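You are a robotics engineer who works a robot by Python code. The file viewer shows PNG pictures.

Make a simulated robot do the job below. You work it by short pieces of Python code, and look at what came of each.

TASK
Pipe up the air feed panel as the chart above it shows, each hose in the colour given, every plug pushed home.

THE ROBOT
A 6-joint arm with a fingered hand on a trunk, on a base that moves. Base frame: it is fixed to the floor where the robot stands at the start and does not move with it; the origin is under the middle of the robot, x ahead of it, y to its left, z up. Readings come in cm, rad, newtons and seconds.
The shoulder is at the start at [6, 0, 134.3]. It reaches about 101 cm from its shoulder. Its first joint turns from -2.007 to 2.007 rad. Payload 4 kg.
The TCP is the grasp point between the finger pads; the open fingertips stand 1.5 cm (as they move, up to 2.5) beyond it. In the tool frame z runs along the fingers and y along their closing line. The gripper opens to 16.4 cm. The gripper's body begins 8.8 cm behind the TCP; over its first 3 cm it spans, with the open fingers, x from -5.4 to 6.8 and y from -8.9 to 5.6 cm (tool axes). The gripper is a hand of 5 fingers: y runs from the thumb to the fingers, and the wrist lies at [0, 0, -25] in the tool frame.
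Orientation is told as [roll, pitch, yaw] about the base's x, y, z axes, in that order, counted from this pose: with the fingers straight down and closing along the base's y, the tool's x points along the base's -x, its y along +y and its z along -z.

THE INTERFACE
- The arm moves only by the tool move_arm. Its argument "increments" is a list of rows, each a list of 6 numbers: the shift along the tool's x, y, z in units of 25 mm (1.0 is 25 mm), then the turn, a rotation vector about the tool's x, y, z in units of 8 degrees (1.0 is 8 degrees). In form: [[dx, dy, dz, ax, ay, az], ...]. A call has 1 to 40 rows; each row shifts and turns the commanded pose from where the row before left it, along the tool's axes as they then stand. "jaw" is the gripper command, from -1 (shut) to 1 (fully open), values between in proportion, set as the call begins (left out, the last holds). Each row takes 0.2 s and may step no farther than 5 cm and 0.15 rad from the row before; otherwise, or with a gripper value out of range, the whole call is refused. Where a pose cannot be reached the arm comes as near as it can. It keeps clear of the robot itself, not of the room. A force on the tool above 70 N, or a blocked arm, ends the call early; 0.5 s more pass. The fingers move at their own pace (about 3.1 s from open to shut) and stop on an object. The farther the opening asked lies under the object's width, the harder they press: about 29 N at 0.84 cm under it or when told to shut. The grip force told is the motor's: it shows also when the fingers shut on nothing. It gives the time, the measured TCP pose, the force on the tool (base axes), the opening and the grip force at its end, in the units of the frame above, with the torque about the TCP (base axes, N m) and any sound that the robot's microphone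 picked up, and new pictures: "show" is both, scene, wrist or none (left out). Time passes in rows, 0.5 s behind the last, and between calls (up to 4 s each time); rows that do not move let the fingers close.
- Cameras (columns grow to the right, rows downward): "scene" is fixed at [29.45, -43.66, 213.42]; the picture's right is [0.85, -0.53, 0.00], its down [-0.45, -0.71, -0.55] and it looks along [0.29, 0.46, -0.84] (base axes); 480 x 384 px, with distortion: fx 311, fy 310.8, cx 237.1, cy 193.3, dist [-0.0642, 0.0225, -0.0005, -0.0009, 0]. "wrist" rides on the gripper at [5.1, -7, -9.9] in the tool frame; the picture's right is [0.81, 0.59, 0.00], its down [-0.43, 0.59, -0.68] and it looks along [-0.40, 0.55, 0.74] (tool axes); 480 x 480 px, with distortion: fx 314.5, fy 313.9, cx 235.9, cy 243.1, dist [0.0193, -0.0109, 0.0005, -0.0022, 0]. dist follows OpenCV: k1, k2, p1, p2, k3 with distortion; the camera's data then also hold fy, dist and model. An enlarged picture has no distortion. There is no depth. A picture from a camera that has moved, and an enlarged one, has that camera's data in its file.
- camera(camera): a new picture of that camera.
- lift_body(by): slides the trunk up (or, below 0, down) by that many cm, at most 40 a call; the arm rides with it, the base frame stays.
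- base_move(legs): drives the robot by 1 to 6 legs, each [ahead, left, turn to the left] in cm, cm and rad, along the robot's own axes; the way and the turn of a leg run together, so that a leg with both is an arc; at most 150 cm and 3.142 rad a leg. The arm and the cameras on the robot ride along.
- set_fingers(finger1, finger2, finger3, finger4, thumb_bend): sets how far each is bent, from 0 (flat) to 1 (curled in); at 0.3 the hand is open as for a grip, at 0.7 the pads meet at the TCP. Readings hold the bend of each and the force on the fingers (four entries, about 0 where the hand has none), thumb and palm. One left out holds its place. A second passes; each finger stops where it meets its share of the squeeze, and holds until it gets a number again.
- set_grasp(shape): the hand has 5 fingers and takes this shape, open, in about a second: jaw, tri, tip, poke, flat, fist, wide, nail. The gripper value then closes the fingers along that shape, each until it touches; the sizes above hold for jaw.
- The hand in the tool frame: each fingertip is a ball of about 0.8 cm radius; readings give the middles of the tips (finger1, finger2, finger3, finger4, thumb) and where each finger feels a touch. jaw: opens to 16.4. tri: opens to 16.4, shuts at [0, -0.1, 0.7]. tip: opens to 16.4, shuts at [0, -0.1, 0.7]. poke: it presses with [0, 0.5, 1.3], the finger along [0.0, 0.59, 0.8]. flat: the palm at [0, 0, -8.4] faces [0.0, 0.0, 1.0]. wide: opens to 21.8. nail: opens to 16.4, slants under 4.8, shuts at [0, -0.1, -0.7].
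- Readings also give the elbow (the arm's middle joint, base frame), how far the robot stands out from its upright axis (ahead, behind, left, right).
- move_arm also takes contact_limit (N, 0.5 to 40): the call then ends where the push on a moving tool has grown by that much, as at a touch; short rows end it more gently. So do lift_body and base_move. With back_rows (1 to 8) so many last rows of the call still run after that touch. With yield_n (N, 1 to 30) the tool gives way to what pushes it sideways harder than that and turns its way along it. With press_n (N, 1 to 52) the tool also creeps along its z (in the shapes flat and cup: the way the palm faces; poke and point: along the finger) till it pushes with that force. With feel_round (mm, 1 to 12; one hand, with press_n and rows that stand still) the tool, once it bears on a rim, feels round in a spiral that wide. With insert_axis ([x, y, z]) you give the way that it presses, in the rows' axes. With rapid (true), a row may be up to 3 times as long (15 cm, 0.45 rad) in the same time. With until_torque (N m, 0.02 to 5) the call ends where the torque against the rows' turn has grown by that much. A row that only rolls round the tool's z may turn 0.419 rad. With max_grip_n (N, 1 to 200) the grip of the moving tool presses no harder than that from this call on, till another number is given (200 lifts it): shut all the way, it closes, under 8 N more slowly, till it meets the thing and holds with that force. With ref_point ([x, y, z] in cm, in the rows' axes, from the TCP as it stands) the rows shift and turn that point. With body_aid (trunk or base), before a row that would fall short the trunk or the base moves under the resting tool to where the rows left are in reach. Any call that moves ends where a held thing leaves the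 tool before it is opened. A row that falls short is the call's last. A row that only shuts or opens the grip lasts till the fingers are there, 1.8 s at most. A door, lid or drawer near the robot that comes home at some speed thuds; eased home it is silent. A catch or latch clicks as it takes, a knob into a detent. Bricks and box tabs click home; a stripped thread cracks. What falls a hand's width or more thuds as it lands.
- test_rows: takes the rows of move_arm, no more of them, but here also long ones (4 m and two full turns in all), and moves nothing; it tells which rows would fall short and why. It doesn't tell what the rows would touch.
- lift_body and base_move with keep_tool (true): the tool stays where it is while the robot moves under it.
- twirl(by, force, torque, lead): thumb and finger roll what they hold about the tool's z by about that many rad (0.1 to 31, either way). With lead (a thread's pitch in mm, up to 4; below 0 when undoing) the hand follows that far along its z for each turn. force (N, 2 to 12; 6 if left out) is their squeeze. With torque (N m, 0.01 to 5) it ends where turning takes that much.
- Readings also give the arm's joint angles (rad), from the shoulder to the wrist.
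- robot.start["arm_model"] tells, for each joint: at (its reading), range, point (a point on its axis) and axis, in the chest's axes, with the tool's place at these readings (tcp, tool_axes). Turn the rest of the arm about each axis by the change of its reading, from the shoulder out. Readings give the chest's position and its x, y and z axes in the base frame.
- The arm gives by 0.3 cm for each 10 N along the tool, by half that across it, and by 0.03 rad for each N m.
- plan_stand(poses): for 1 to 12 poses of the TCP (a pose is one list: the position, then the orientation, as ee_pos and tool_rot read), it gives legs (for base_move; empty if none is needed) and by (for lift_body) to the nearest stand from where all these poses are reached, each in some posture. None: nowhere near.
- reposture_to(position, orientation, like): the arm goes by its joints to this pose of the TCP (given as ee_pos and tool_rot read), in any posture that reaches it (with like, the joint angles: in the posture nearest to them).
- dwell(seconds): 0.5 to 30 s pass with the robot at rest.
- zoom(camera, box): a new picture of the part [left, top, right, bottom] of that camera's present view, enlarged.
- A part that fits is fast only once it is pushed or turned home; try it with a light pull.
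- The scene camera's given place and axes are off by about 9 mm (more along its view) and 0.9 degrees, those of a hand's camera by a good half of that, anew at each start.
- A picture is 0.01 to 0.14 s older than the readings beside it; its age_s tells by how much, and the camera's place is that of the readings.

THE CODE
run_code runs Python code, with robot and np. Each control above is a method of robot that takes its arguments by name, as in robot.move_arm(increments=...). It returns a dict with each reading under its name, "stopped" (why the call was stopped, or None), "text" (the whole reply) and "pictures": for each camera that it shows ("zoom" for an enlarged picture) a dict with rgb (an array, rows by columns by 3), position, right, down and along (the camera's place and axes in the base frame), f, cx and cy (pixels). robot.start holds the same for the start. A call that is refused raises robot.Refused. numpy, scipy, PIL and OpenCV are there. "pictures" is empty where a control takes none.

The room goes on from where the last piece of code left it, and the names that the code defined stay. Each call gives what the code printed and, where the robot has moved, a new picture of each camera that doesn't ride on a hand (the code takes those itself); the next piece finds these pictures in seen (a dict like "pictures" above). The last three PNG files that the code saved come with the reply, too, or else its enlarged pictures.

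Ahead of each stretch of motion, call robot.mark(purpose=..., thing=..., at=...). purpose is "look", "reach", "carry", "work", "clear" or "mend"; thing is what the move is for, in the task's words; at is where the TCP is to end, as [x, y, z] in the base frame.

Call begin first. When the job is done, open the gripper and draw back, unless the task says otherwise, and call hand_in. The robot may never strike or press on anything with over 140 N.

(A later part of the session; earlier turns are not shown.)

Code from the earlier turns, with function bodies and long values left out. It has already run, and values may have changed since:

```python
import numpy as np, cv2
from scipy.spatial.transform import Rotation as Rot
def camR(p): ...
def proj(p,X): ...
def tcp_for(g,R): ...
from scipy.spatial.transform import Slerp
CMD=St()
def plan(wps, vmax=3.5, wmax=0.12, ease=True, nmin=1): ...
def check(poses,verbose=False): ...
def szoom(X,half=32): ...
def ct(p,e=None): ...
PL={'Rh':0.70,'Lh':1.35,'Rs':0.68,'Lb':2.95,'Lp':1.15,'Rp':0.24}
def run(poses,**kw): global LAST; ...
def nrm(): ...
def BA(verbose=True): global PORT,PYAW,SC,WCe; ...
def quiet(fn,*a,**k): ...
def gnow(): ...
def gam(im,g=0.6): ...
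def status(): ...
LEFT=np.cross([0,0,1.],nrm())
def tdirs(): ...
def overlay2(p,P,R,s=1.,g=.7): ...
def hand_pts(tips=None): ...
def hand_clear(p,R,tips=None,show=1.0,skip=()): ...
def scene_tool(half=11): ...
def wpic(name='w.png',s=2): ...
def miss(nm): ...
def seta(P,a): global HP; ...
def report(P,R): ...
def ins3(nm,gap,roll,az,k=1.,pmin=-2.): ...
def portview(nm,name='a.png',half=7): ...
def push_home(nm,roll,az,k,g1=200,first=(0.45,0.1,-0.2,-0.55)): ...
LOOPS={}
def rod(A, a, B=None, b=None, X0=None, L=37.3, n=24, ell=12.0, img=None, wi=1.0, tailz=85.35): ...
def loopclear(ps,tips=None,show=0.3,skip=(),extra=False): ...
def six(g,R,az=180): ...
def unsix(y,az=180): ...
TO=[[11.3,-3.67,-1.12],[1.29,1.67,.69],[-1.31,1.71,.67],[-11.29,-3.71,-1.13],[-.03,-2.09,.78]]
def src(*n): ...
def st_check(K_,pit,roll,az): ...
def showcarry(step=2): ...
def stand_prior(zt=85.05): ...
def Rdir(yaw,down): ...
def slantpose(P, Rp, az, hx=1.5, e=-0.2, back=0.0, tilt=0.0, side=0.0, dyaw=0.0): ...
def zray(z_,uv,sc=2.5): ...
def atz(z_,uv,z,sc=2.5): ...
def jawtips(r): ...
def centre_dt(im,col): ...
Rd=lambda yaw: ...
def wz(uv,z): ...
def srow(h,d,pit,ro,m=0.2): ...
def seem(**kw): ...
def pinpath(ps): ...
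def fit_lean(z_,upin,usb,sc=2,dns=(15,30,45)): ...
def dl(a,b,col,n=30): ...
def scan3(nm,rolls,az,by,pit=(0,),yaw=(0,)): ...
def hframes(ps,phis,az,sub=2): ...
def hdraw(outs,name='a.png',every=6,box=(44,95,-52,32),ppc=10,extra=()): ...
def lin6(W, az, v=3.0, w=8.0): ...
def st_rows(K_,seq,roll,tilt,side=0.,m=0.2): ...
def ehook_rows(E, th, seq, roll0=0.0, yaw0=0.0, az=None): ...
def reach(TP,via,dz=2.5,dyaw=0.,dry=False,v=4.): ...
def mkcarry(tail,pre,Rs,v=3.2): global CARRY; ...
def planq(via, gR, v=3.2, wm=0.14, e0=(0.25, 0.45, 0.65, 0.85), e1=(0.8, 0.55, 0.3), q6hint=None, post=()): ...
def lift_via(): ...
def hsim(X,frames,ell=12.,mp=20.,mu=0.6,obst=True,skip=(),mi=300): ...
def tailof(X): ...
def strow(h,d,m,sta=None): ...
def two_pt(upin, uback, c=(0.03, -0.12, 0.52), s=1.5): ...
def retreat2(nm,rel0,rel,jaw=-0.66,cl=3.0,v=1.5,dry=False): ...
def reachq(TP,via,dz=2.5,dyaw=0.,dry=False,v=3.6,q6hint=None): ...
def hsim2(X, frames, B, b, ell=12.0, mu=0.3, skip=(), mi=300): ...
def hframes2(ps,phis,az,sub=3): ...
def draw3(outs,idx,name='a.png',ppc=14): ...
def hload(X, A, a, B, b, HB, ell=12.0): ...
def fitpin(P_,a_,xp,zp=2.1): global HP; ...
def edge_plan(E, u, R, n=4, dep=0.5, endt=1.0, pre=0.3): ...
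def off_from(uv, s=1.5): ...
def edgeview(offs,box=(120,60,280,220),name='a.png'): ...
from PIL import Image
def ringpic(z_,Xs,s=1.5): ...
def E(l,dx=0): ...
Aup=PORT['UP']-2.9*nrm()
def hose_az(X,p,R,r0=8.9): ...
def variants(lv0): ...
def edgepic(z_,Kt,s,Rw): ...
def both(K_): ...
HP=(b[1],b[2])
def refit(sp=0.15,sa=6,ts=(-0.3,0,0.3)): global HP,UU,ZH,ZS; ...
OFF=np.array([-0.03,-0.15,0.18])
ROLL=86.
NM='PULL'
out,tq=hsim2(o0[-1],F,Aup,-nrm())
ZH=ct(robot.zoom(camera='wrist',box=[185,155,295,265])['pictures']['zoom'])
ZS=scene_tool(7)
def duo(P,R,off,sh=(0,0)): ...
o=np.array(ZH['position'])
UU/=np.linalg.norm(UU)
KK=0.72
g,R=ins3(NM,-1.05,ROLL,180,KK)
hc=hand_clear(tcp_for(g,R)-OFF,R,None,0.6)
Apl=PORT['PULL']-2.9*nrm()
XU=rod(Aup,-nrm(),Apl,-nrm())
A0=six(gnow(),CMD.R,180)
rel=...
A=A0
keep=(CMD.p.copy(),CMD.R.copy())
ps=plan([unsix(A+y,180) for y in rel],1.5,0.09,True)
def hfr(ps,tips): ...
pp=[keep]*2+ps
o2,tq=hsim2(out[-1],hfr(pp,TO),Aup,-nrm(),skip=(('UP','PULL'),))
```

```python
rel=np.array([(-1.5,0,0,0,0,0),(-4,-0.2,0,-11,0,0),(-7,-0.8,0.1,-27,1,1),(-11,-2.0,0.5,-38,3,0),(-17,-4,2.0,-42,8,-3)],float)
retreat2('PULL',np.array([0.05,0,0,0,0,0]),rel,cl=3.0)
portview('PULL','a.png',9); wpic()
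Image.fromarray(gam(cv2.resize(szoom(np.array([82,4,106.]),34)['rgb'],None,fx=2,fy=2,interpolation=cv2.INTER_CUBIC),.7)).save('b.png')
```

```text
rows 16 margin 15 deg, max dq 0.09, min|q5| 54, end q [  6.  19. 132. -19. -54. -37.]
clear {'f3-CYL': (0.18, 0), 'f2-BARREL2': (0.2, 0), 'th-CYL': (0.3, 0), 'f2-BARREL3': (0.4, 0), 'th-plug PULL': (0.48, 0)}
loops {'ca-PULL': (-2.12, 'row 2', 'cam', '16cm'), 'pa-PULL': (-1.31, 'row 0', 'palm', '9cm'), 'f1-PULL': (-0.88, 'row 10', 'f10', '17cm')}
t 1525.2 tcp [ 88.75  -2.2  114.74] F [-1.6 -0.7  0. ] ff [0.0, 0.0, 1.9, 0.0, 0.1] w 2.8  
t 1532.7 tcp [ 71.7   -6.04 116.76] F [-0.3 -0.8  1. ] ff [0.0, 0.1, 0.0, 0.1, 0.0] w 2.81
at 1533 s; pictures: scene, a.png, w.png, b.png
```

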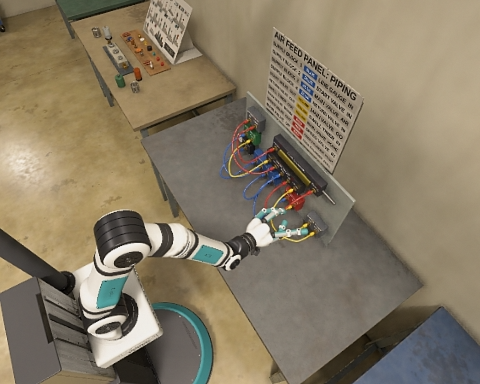

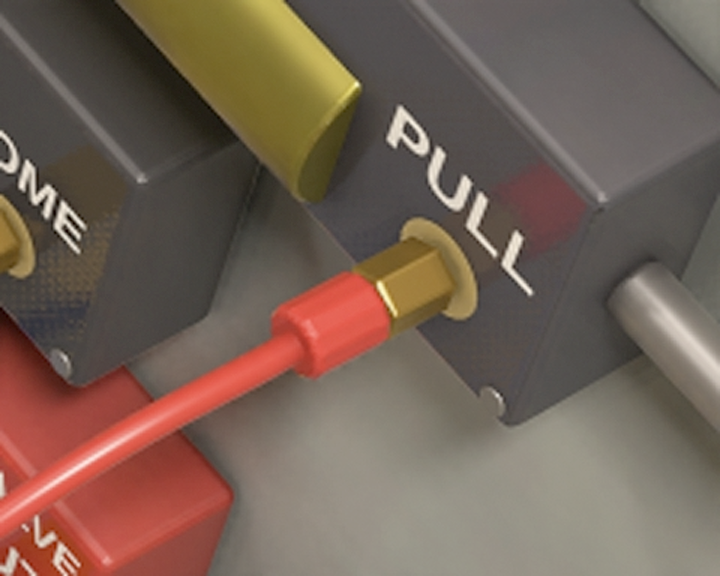

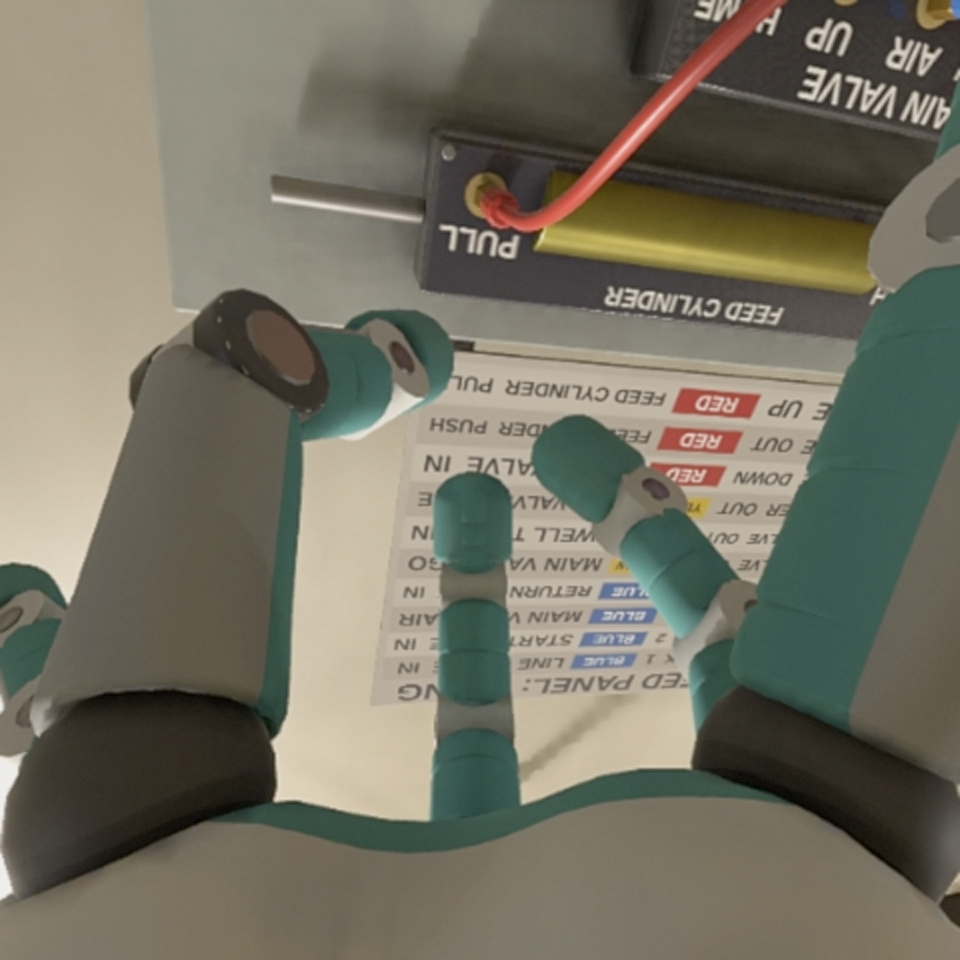

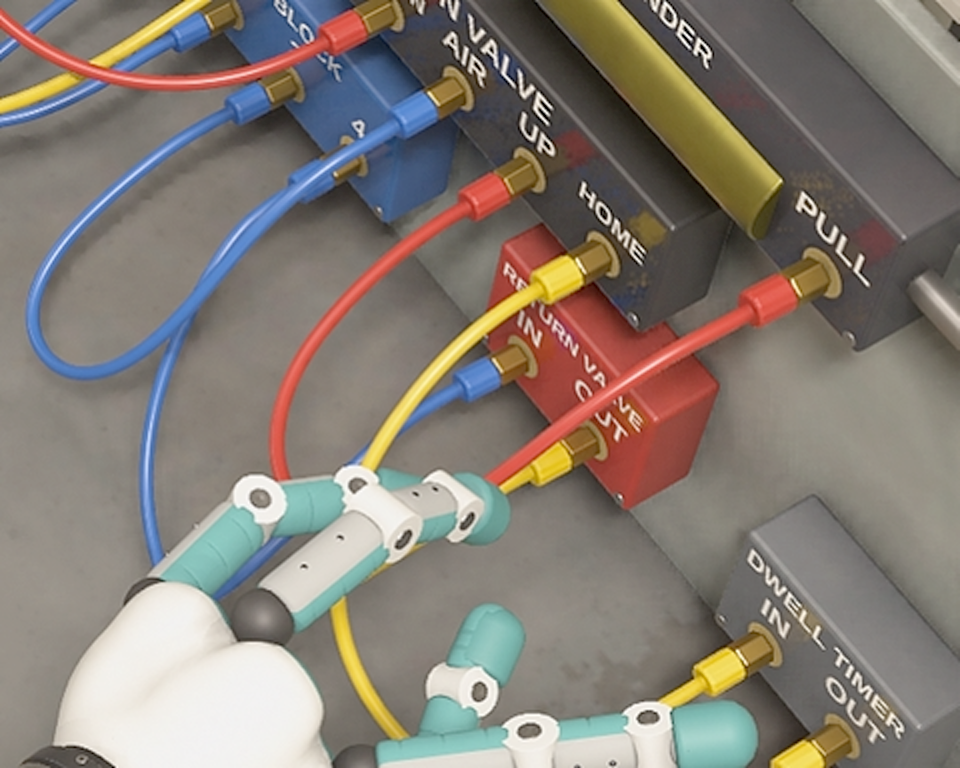

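```python
A0=six(gnow(),CMD.R,180); print(A0.round(1))
ps=plan([unsix(y,180) for y in ([69,-10,119,44,16,5],[64,-18,124,44,32,-4])],2.4,0.1,True); m=check(ps); loopclear(ps,TO,3.0)
if m>0.1:
    robot.mark(purpose='clear',thing='air feed panel',at=list(map(float,ps[-1][0])))
    quiet(run,ps+[ps[-1]]*3,jaw=1); status()
def big(box,s=2.2,g=.75): z=robot.zoom(camera='scene',box=box)['pictures']['zoom']; return gam(cv2.resize(z['rgb'],None,fx=s,fy=s,interpolation=cv2.INTER_CUBIC),g)
Image.fromarray(big([215,110,300,178])).save('a.png'); Image.fromarray(big([238,160,338,250])).save('b.png'); Image.fromarray(big([255,20,375,180],2.4)).save('c.png')
```

```text
[ 72.3  -6.1 116.5  44.    8.4   8.6]
rows 9 margin 11 deg, max dq 0.32, min|q5| 12, end q [ 17.  -7. 132. -82. -12.  28.]
loops {}
t 1535.4 tcp [ 63.56 -17.83 124.45] F [-0.2  0.  -0. ] ff [0.1, 0.0, 0.0, 0.0, 0.0] w 16.26
at 1535 s; pictures: scene, a.png, b.png, c.png
```

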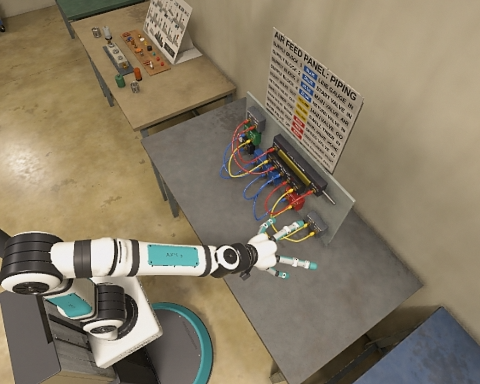

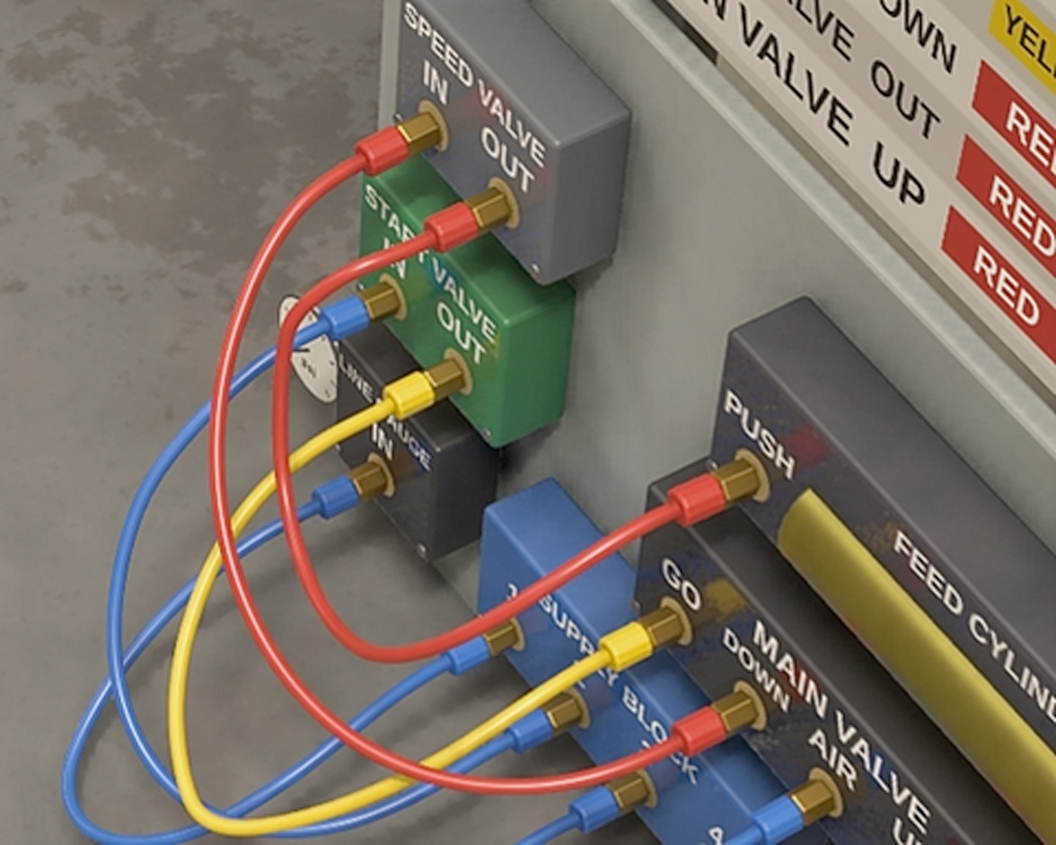

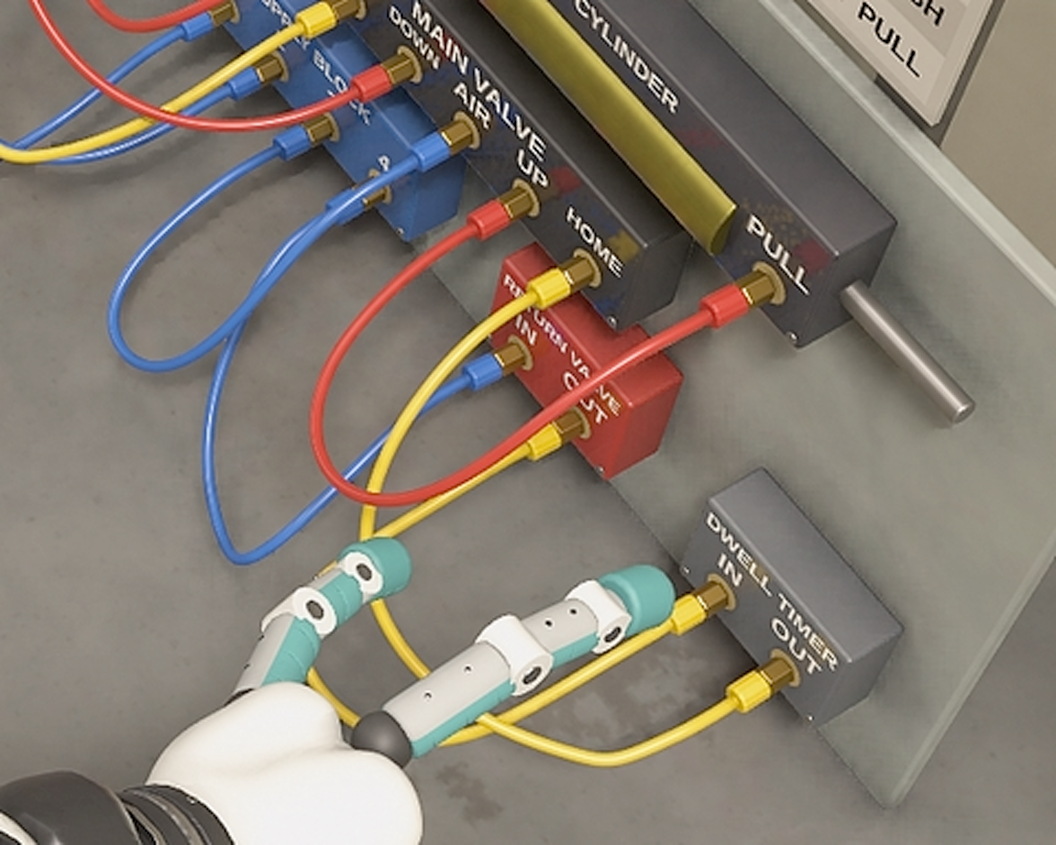

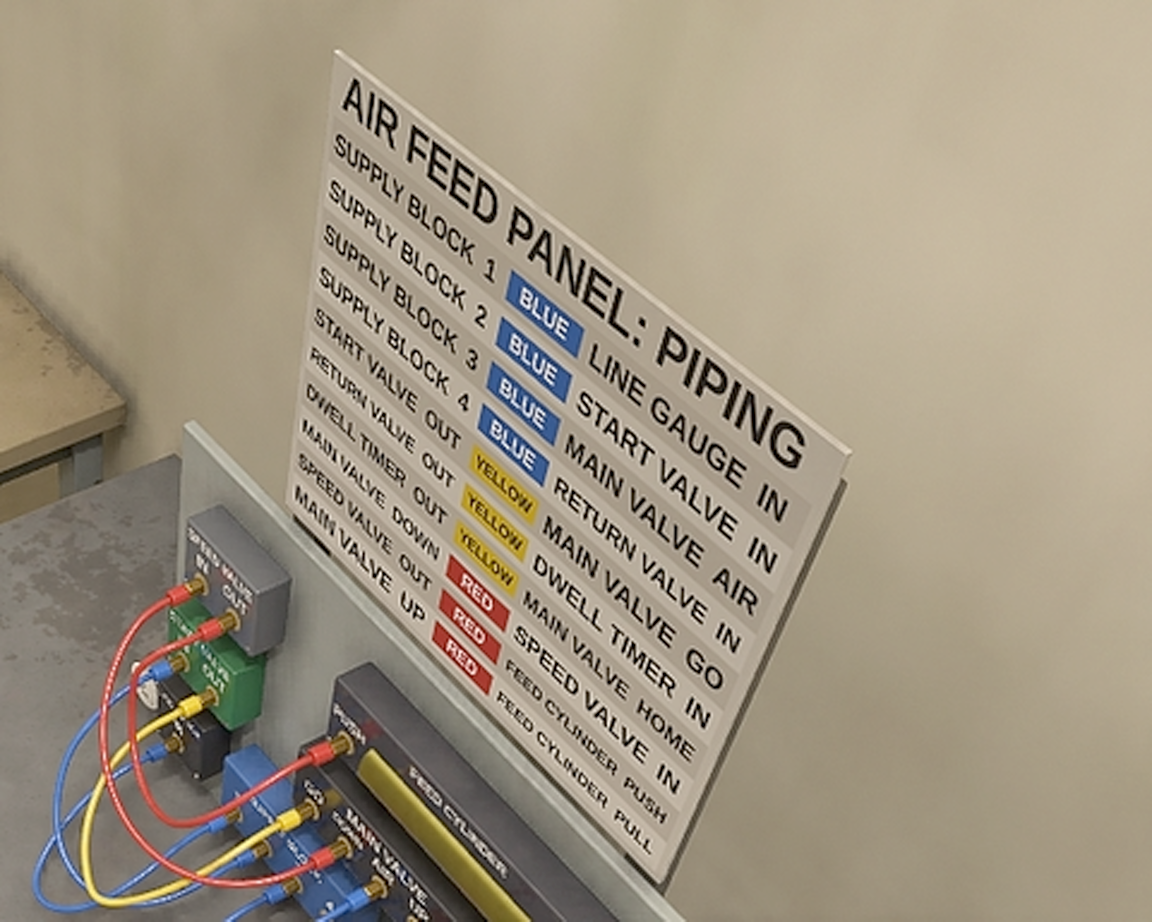

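```python
tiles=[]
for nm in PORT:
    z=szoom(PORT[nm]-1.0*nrm(),5); im=gam(cv2.resize(z['rgb'],(340,272),interpolation=cv2.INTER_AREA),.7).copy(); cv2.putText(im,nm,(5,262),0,0.7,(255,255,255),2); tiles.append(im)
print(len(tiles))
while len(tiles)%5: tiles.append(np.zeros_like(tiles[0]))
Image.fromarray(np.vstack([np.hstack(tiles[i:i+5]) for i in range(0,len(tiles),5)])).save('a.png')
now=robot.camera(camera='scene')['pictures']['scene']['rgb']
Image.fromarray(cv2.resize(np.hstack([robot.start['pictures']['scene']['rgb'],now]),None,fx=1.9,fy=1.9,interpolation=cv2.INTER_CUBIC)).save('b.png')
```

```text
20
at 1535 s; pictures: a.png, b.png
```

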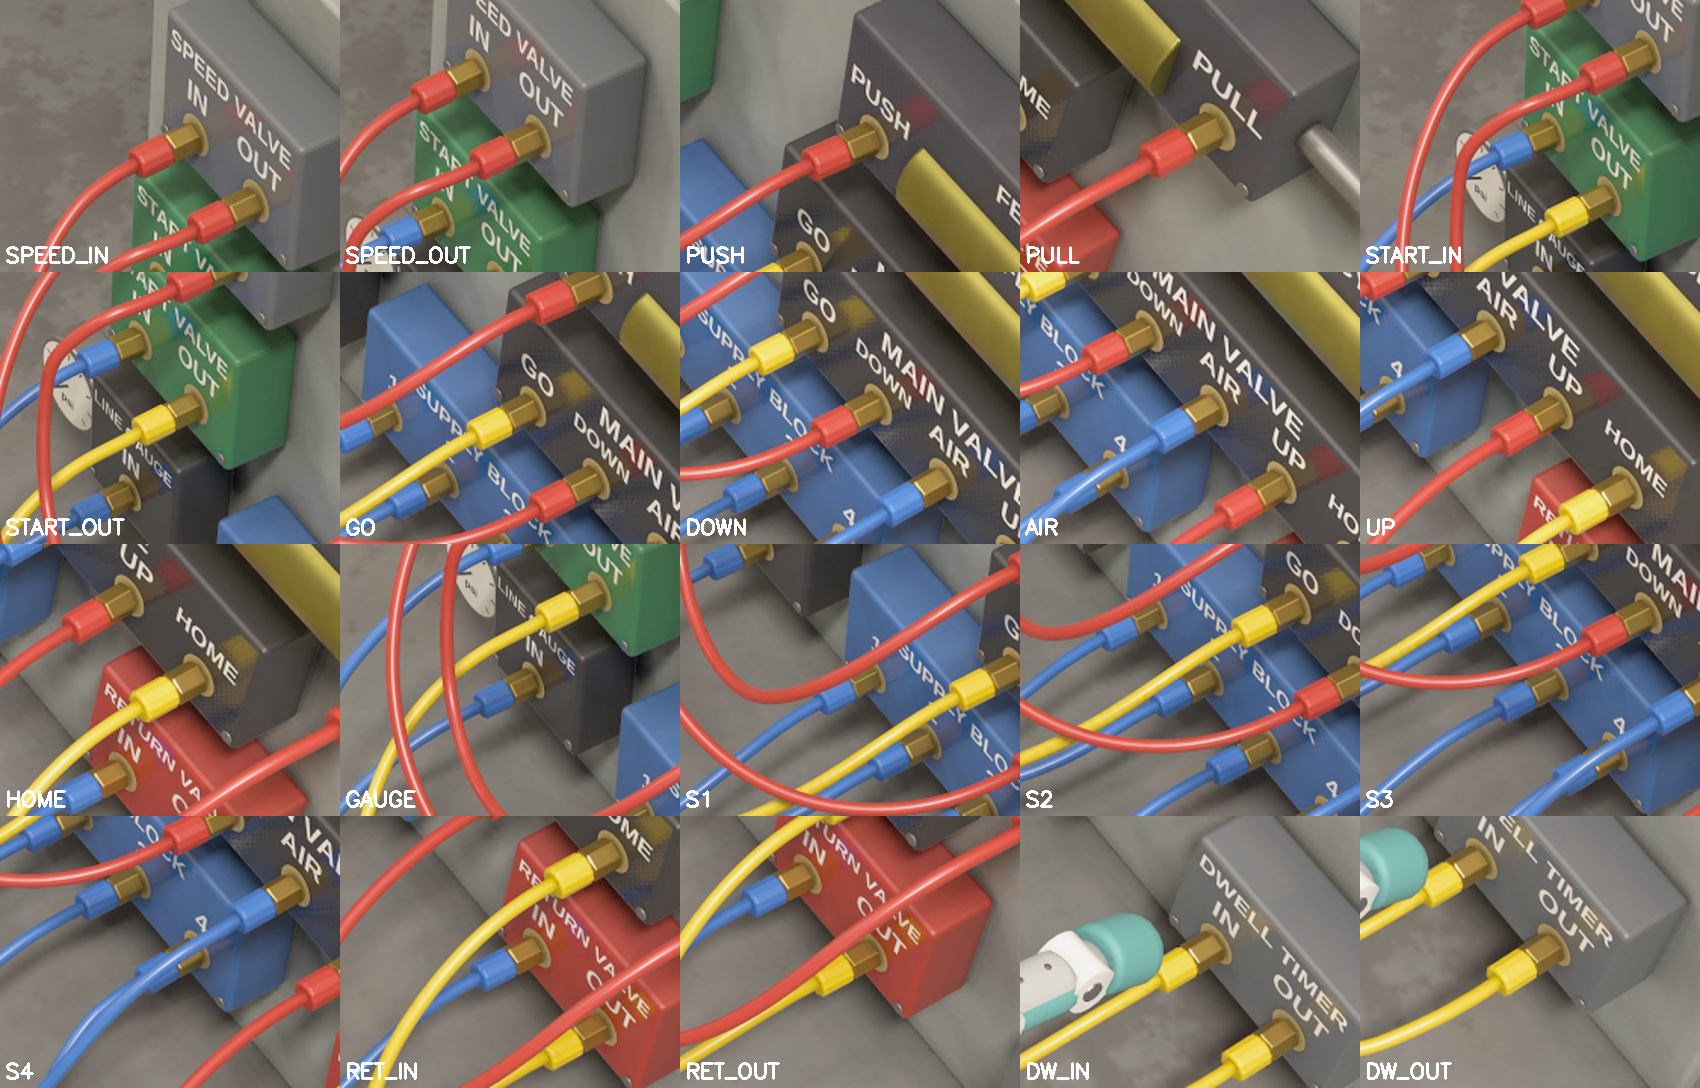

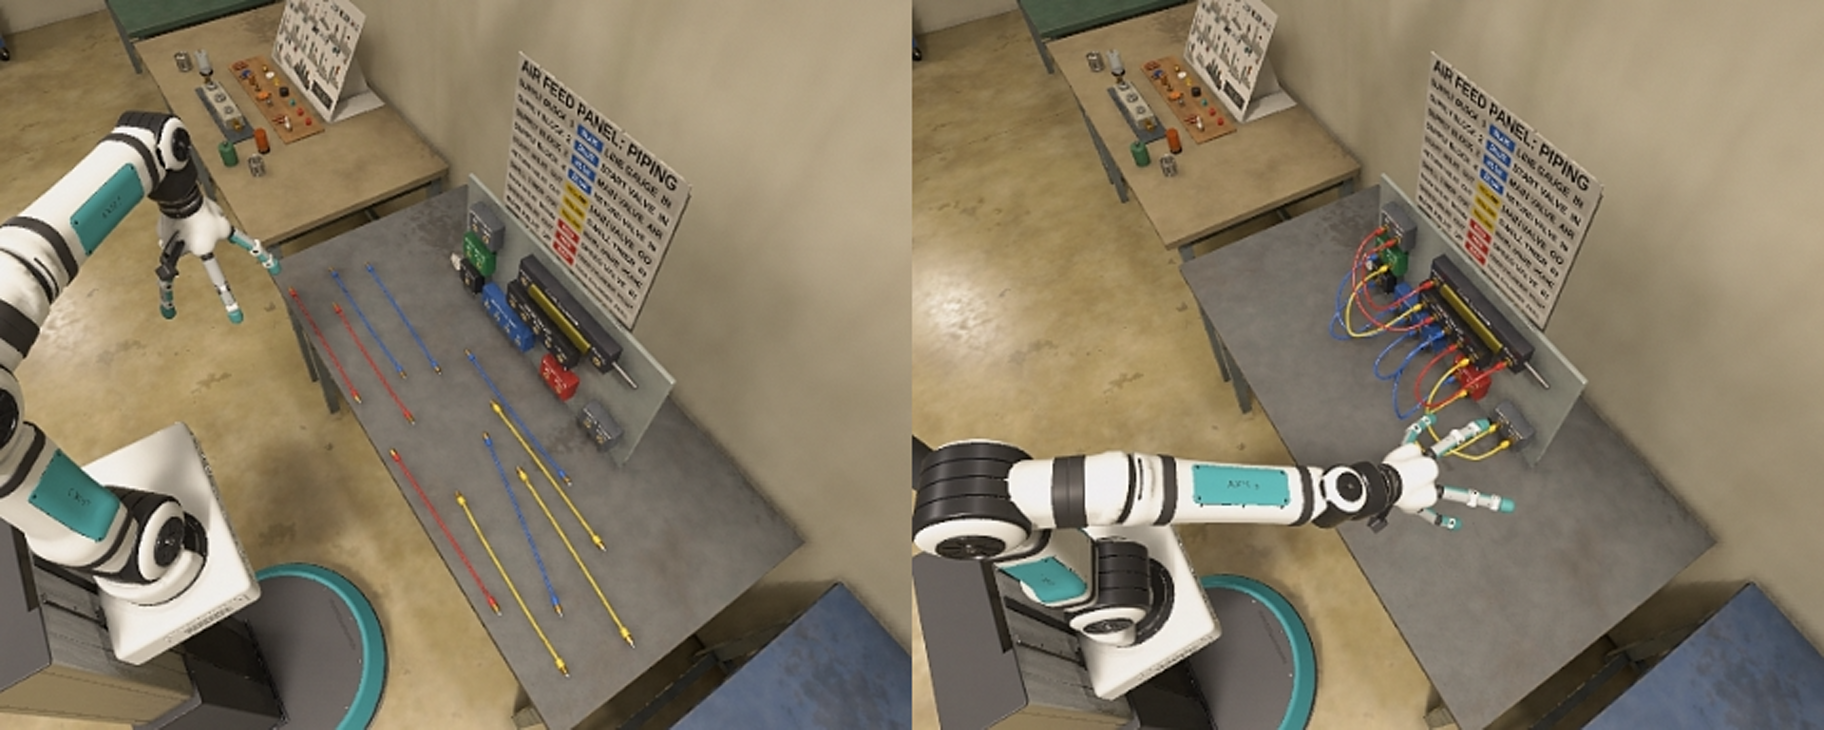

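Request:
hand_in()

```text
Handed in.
```

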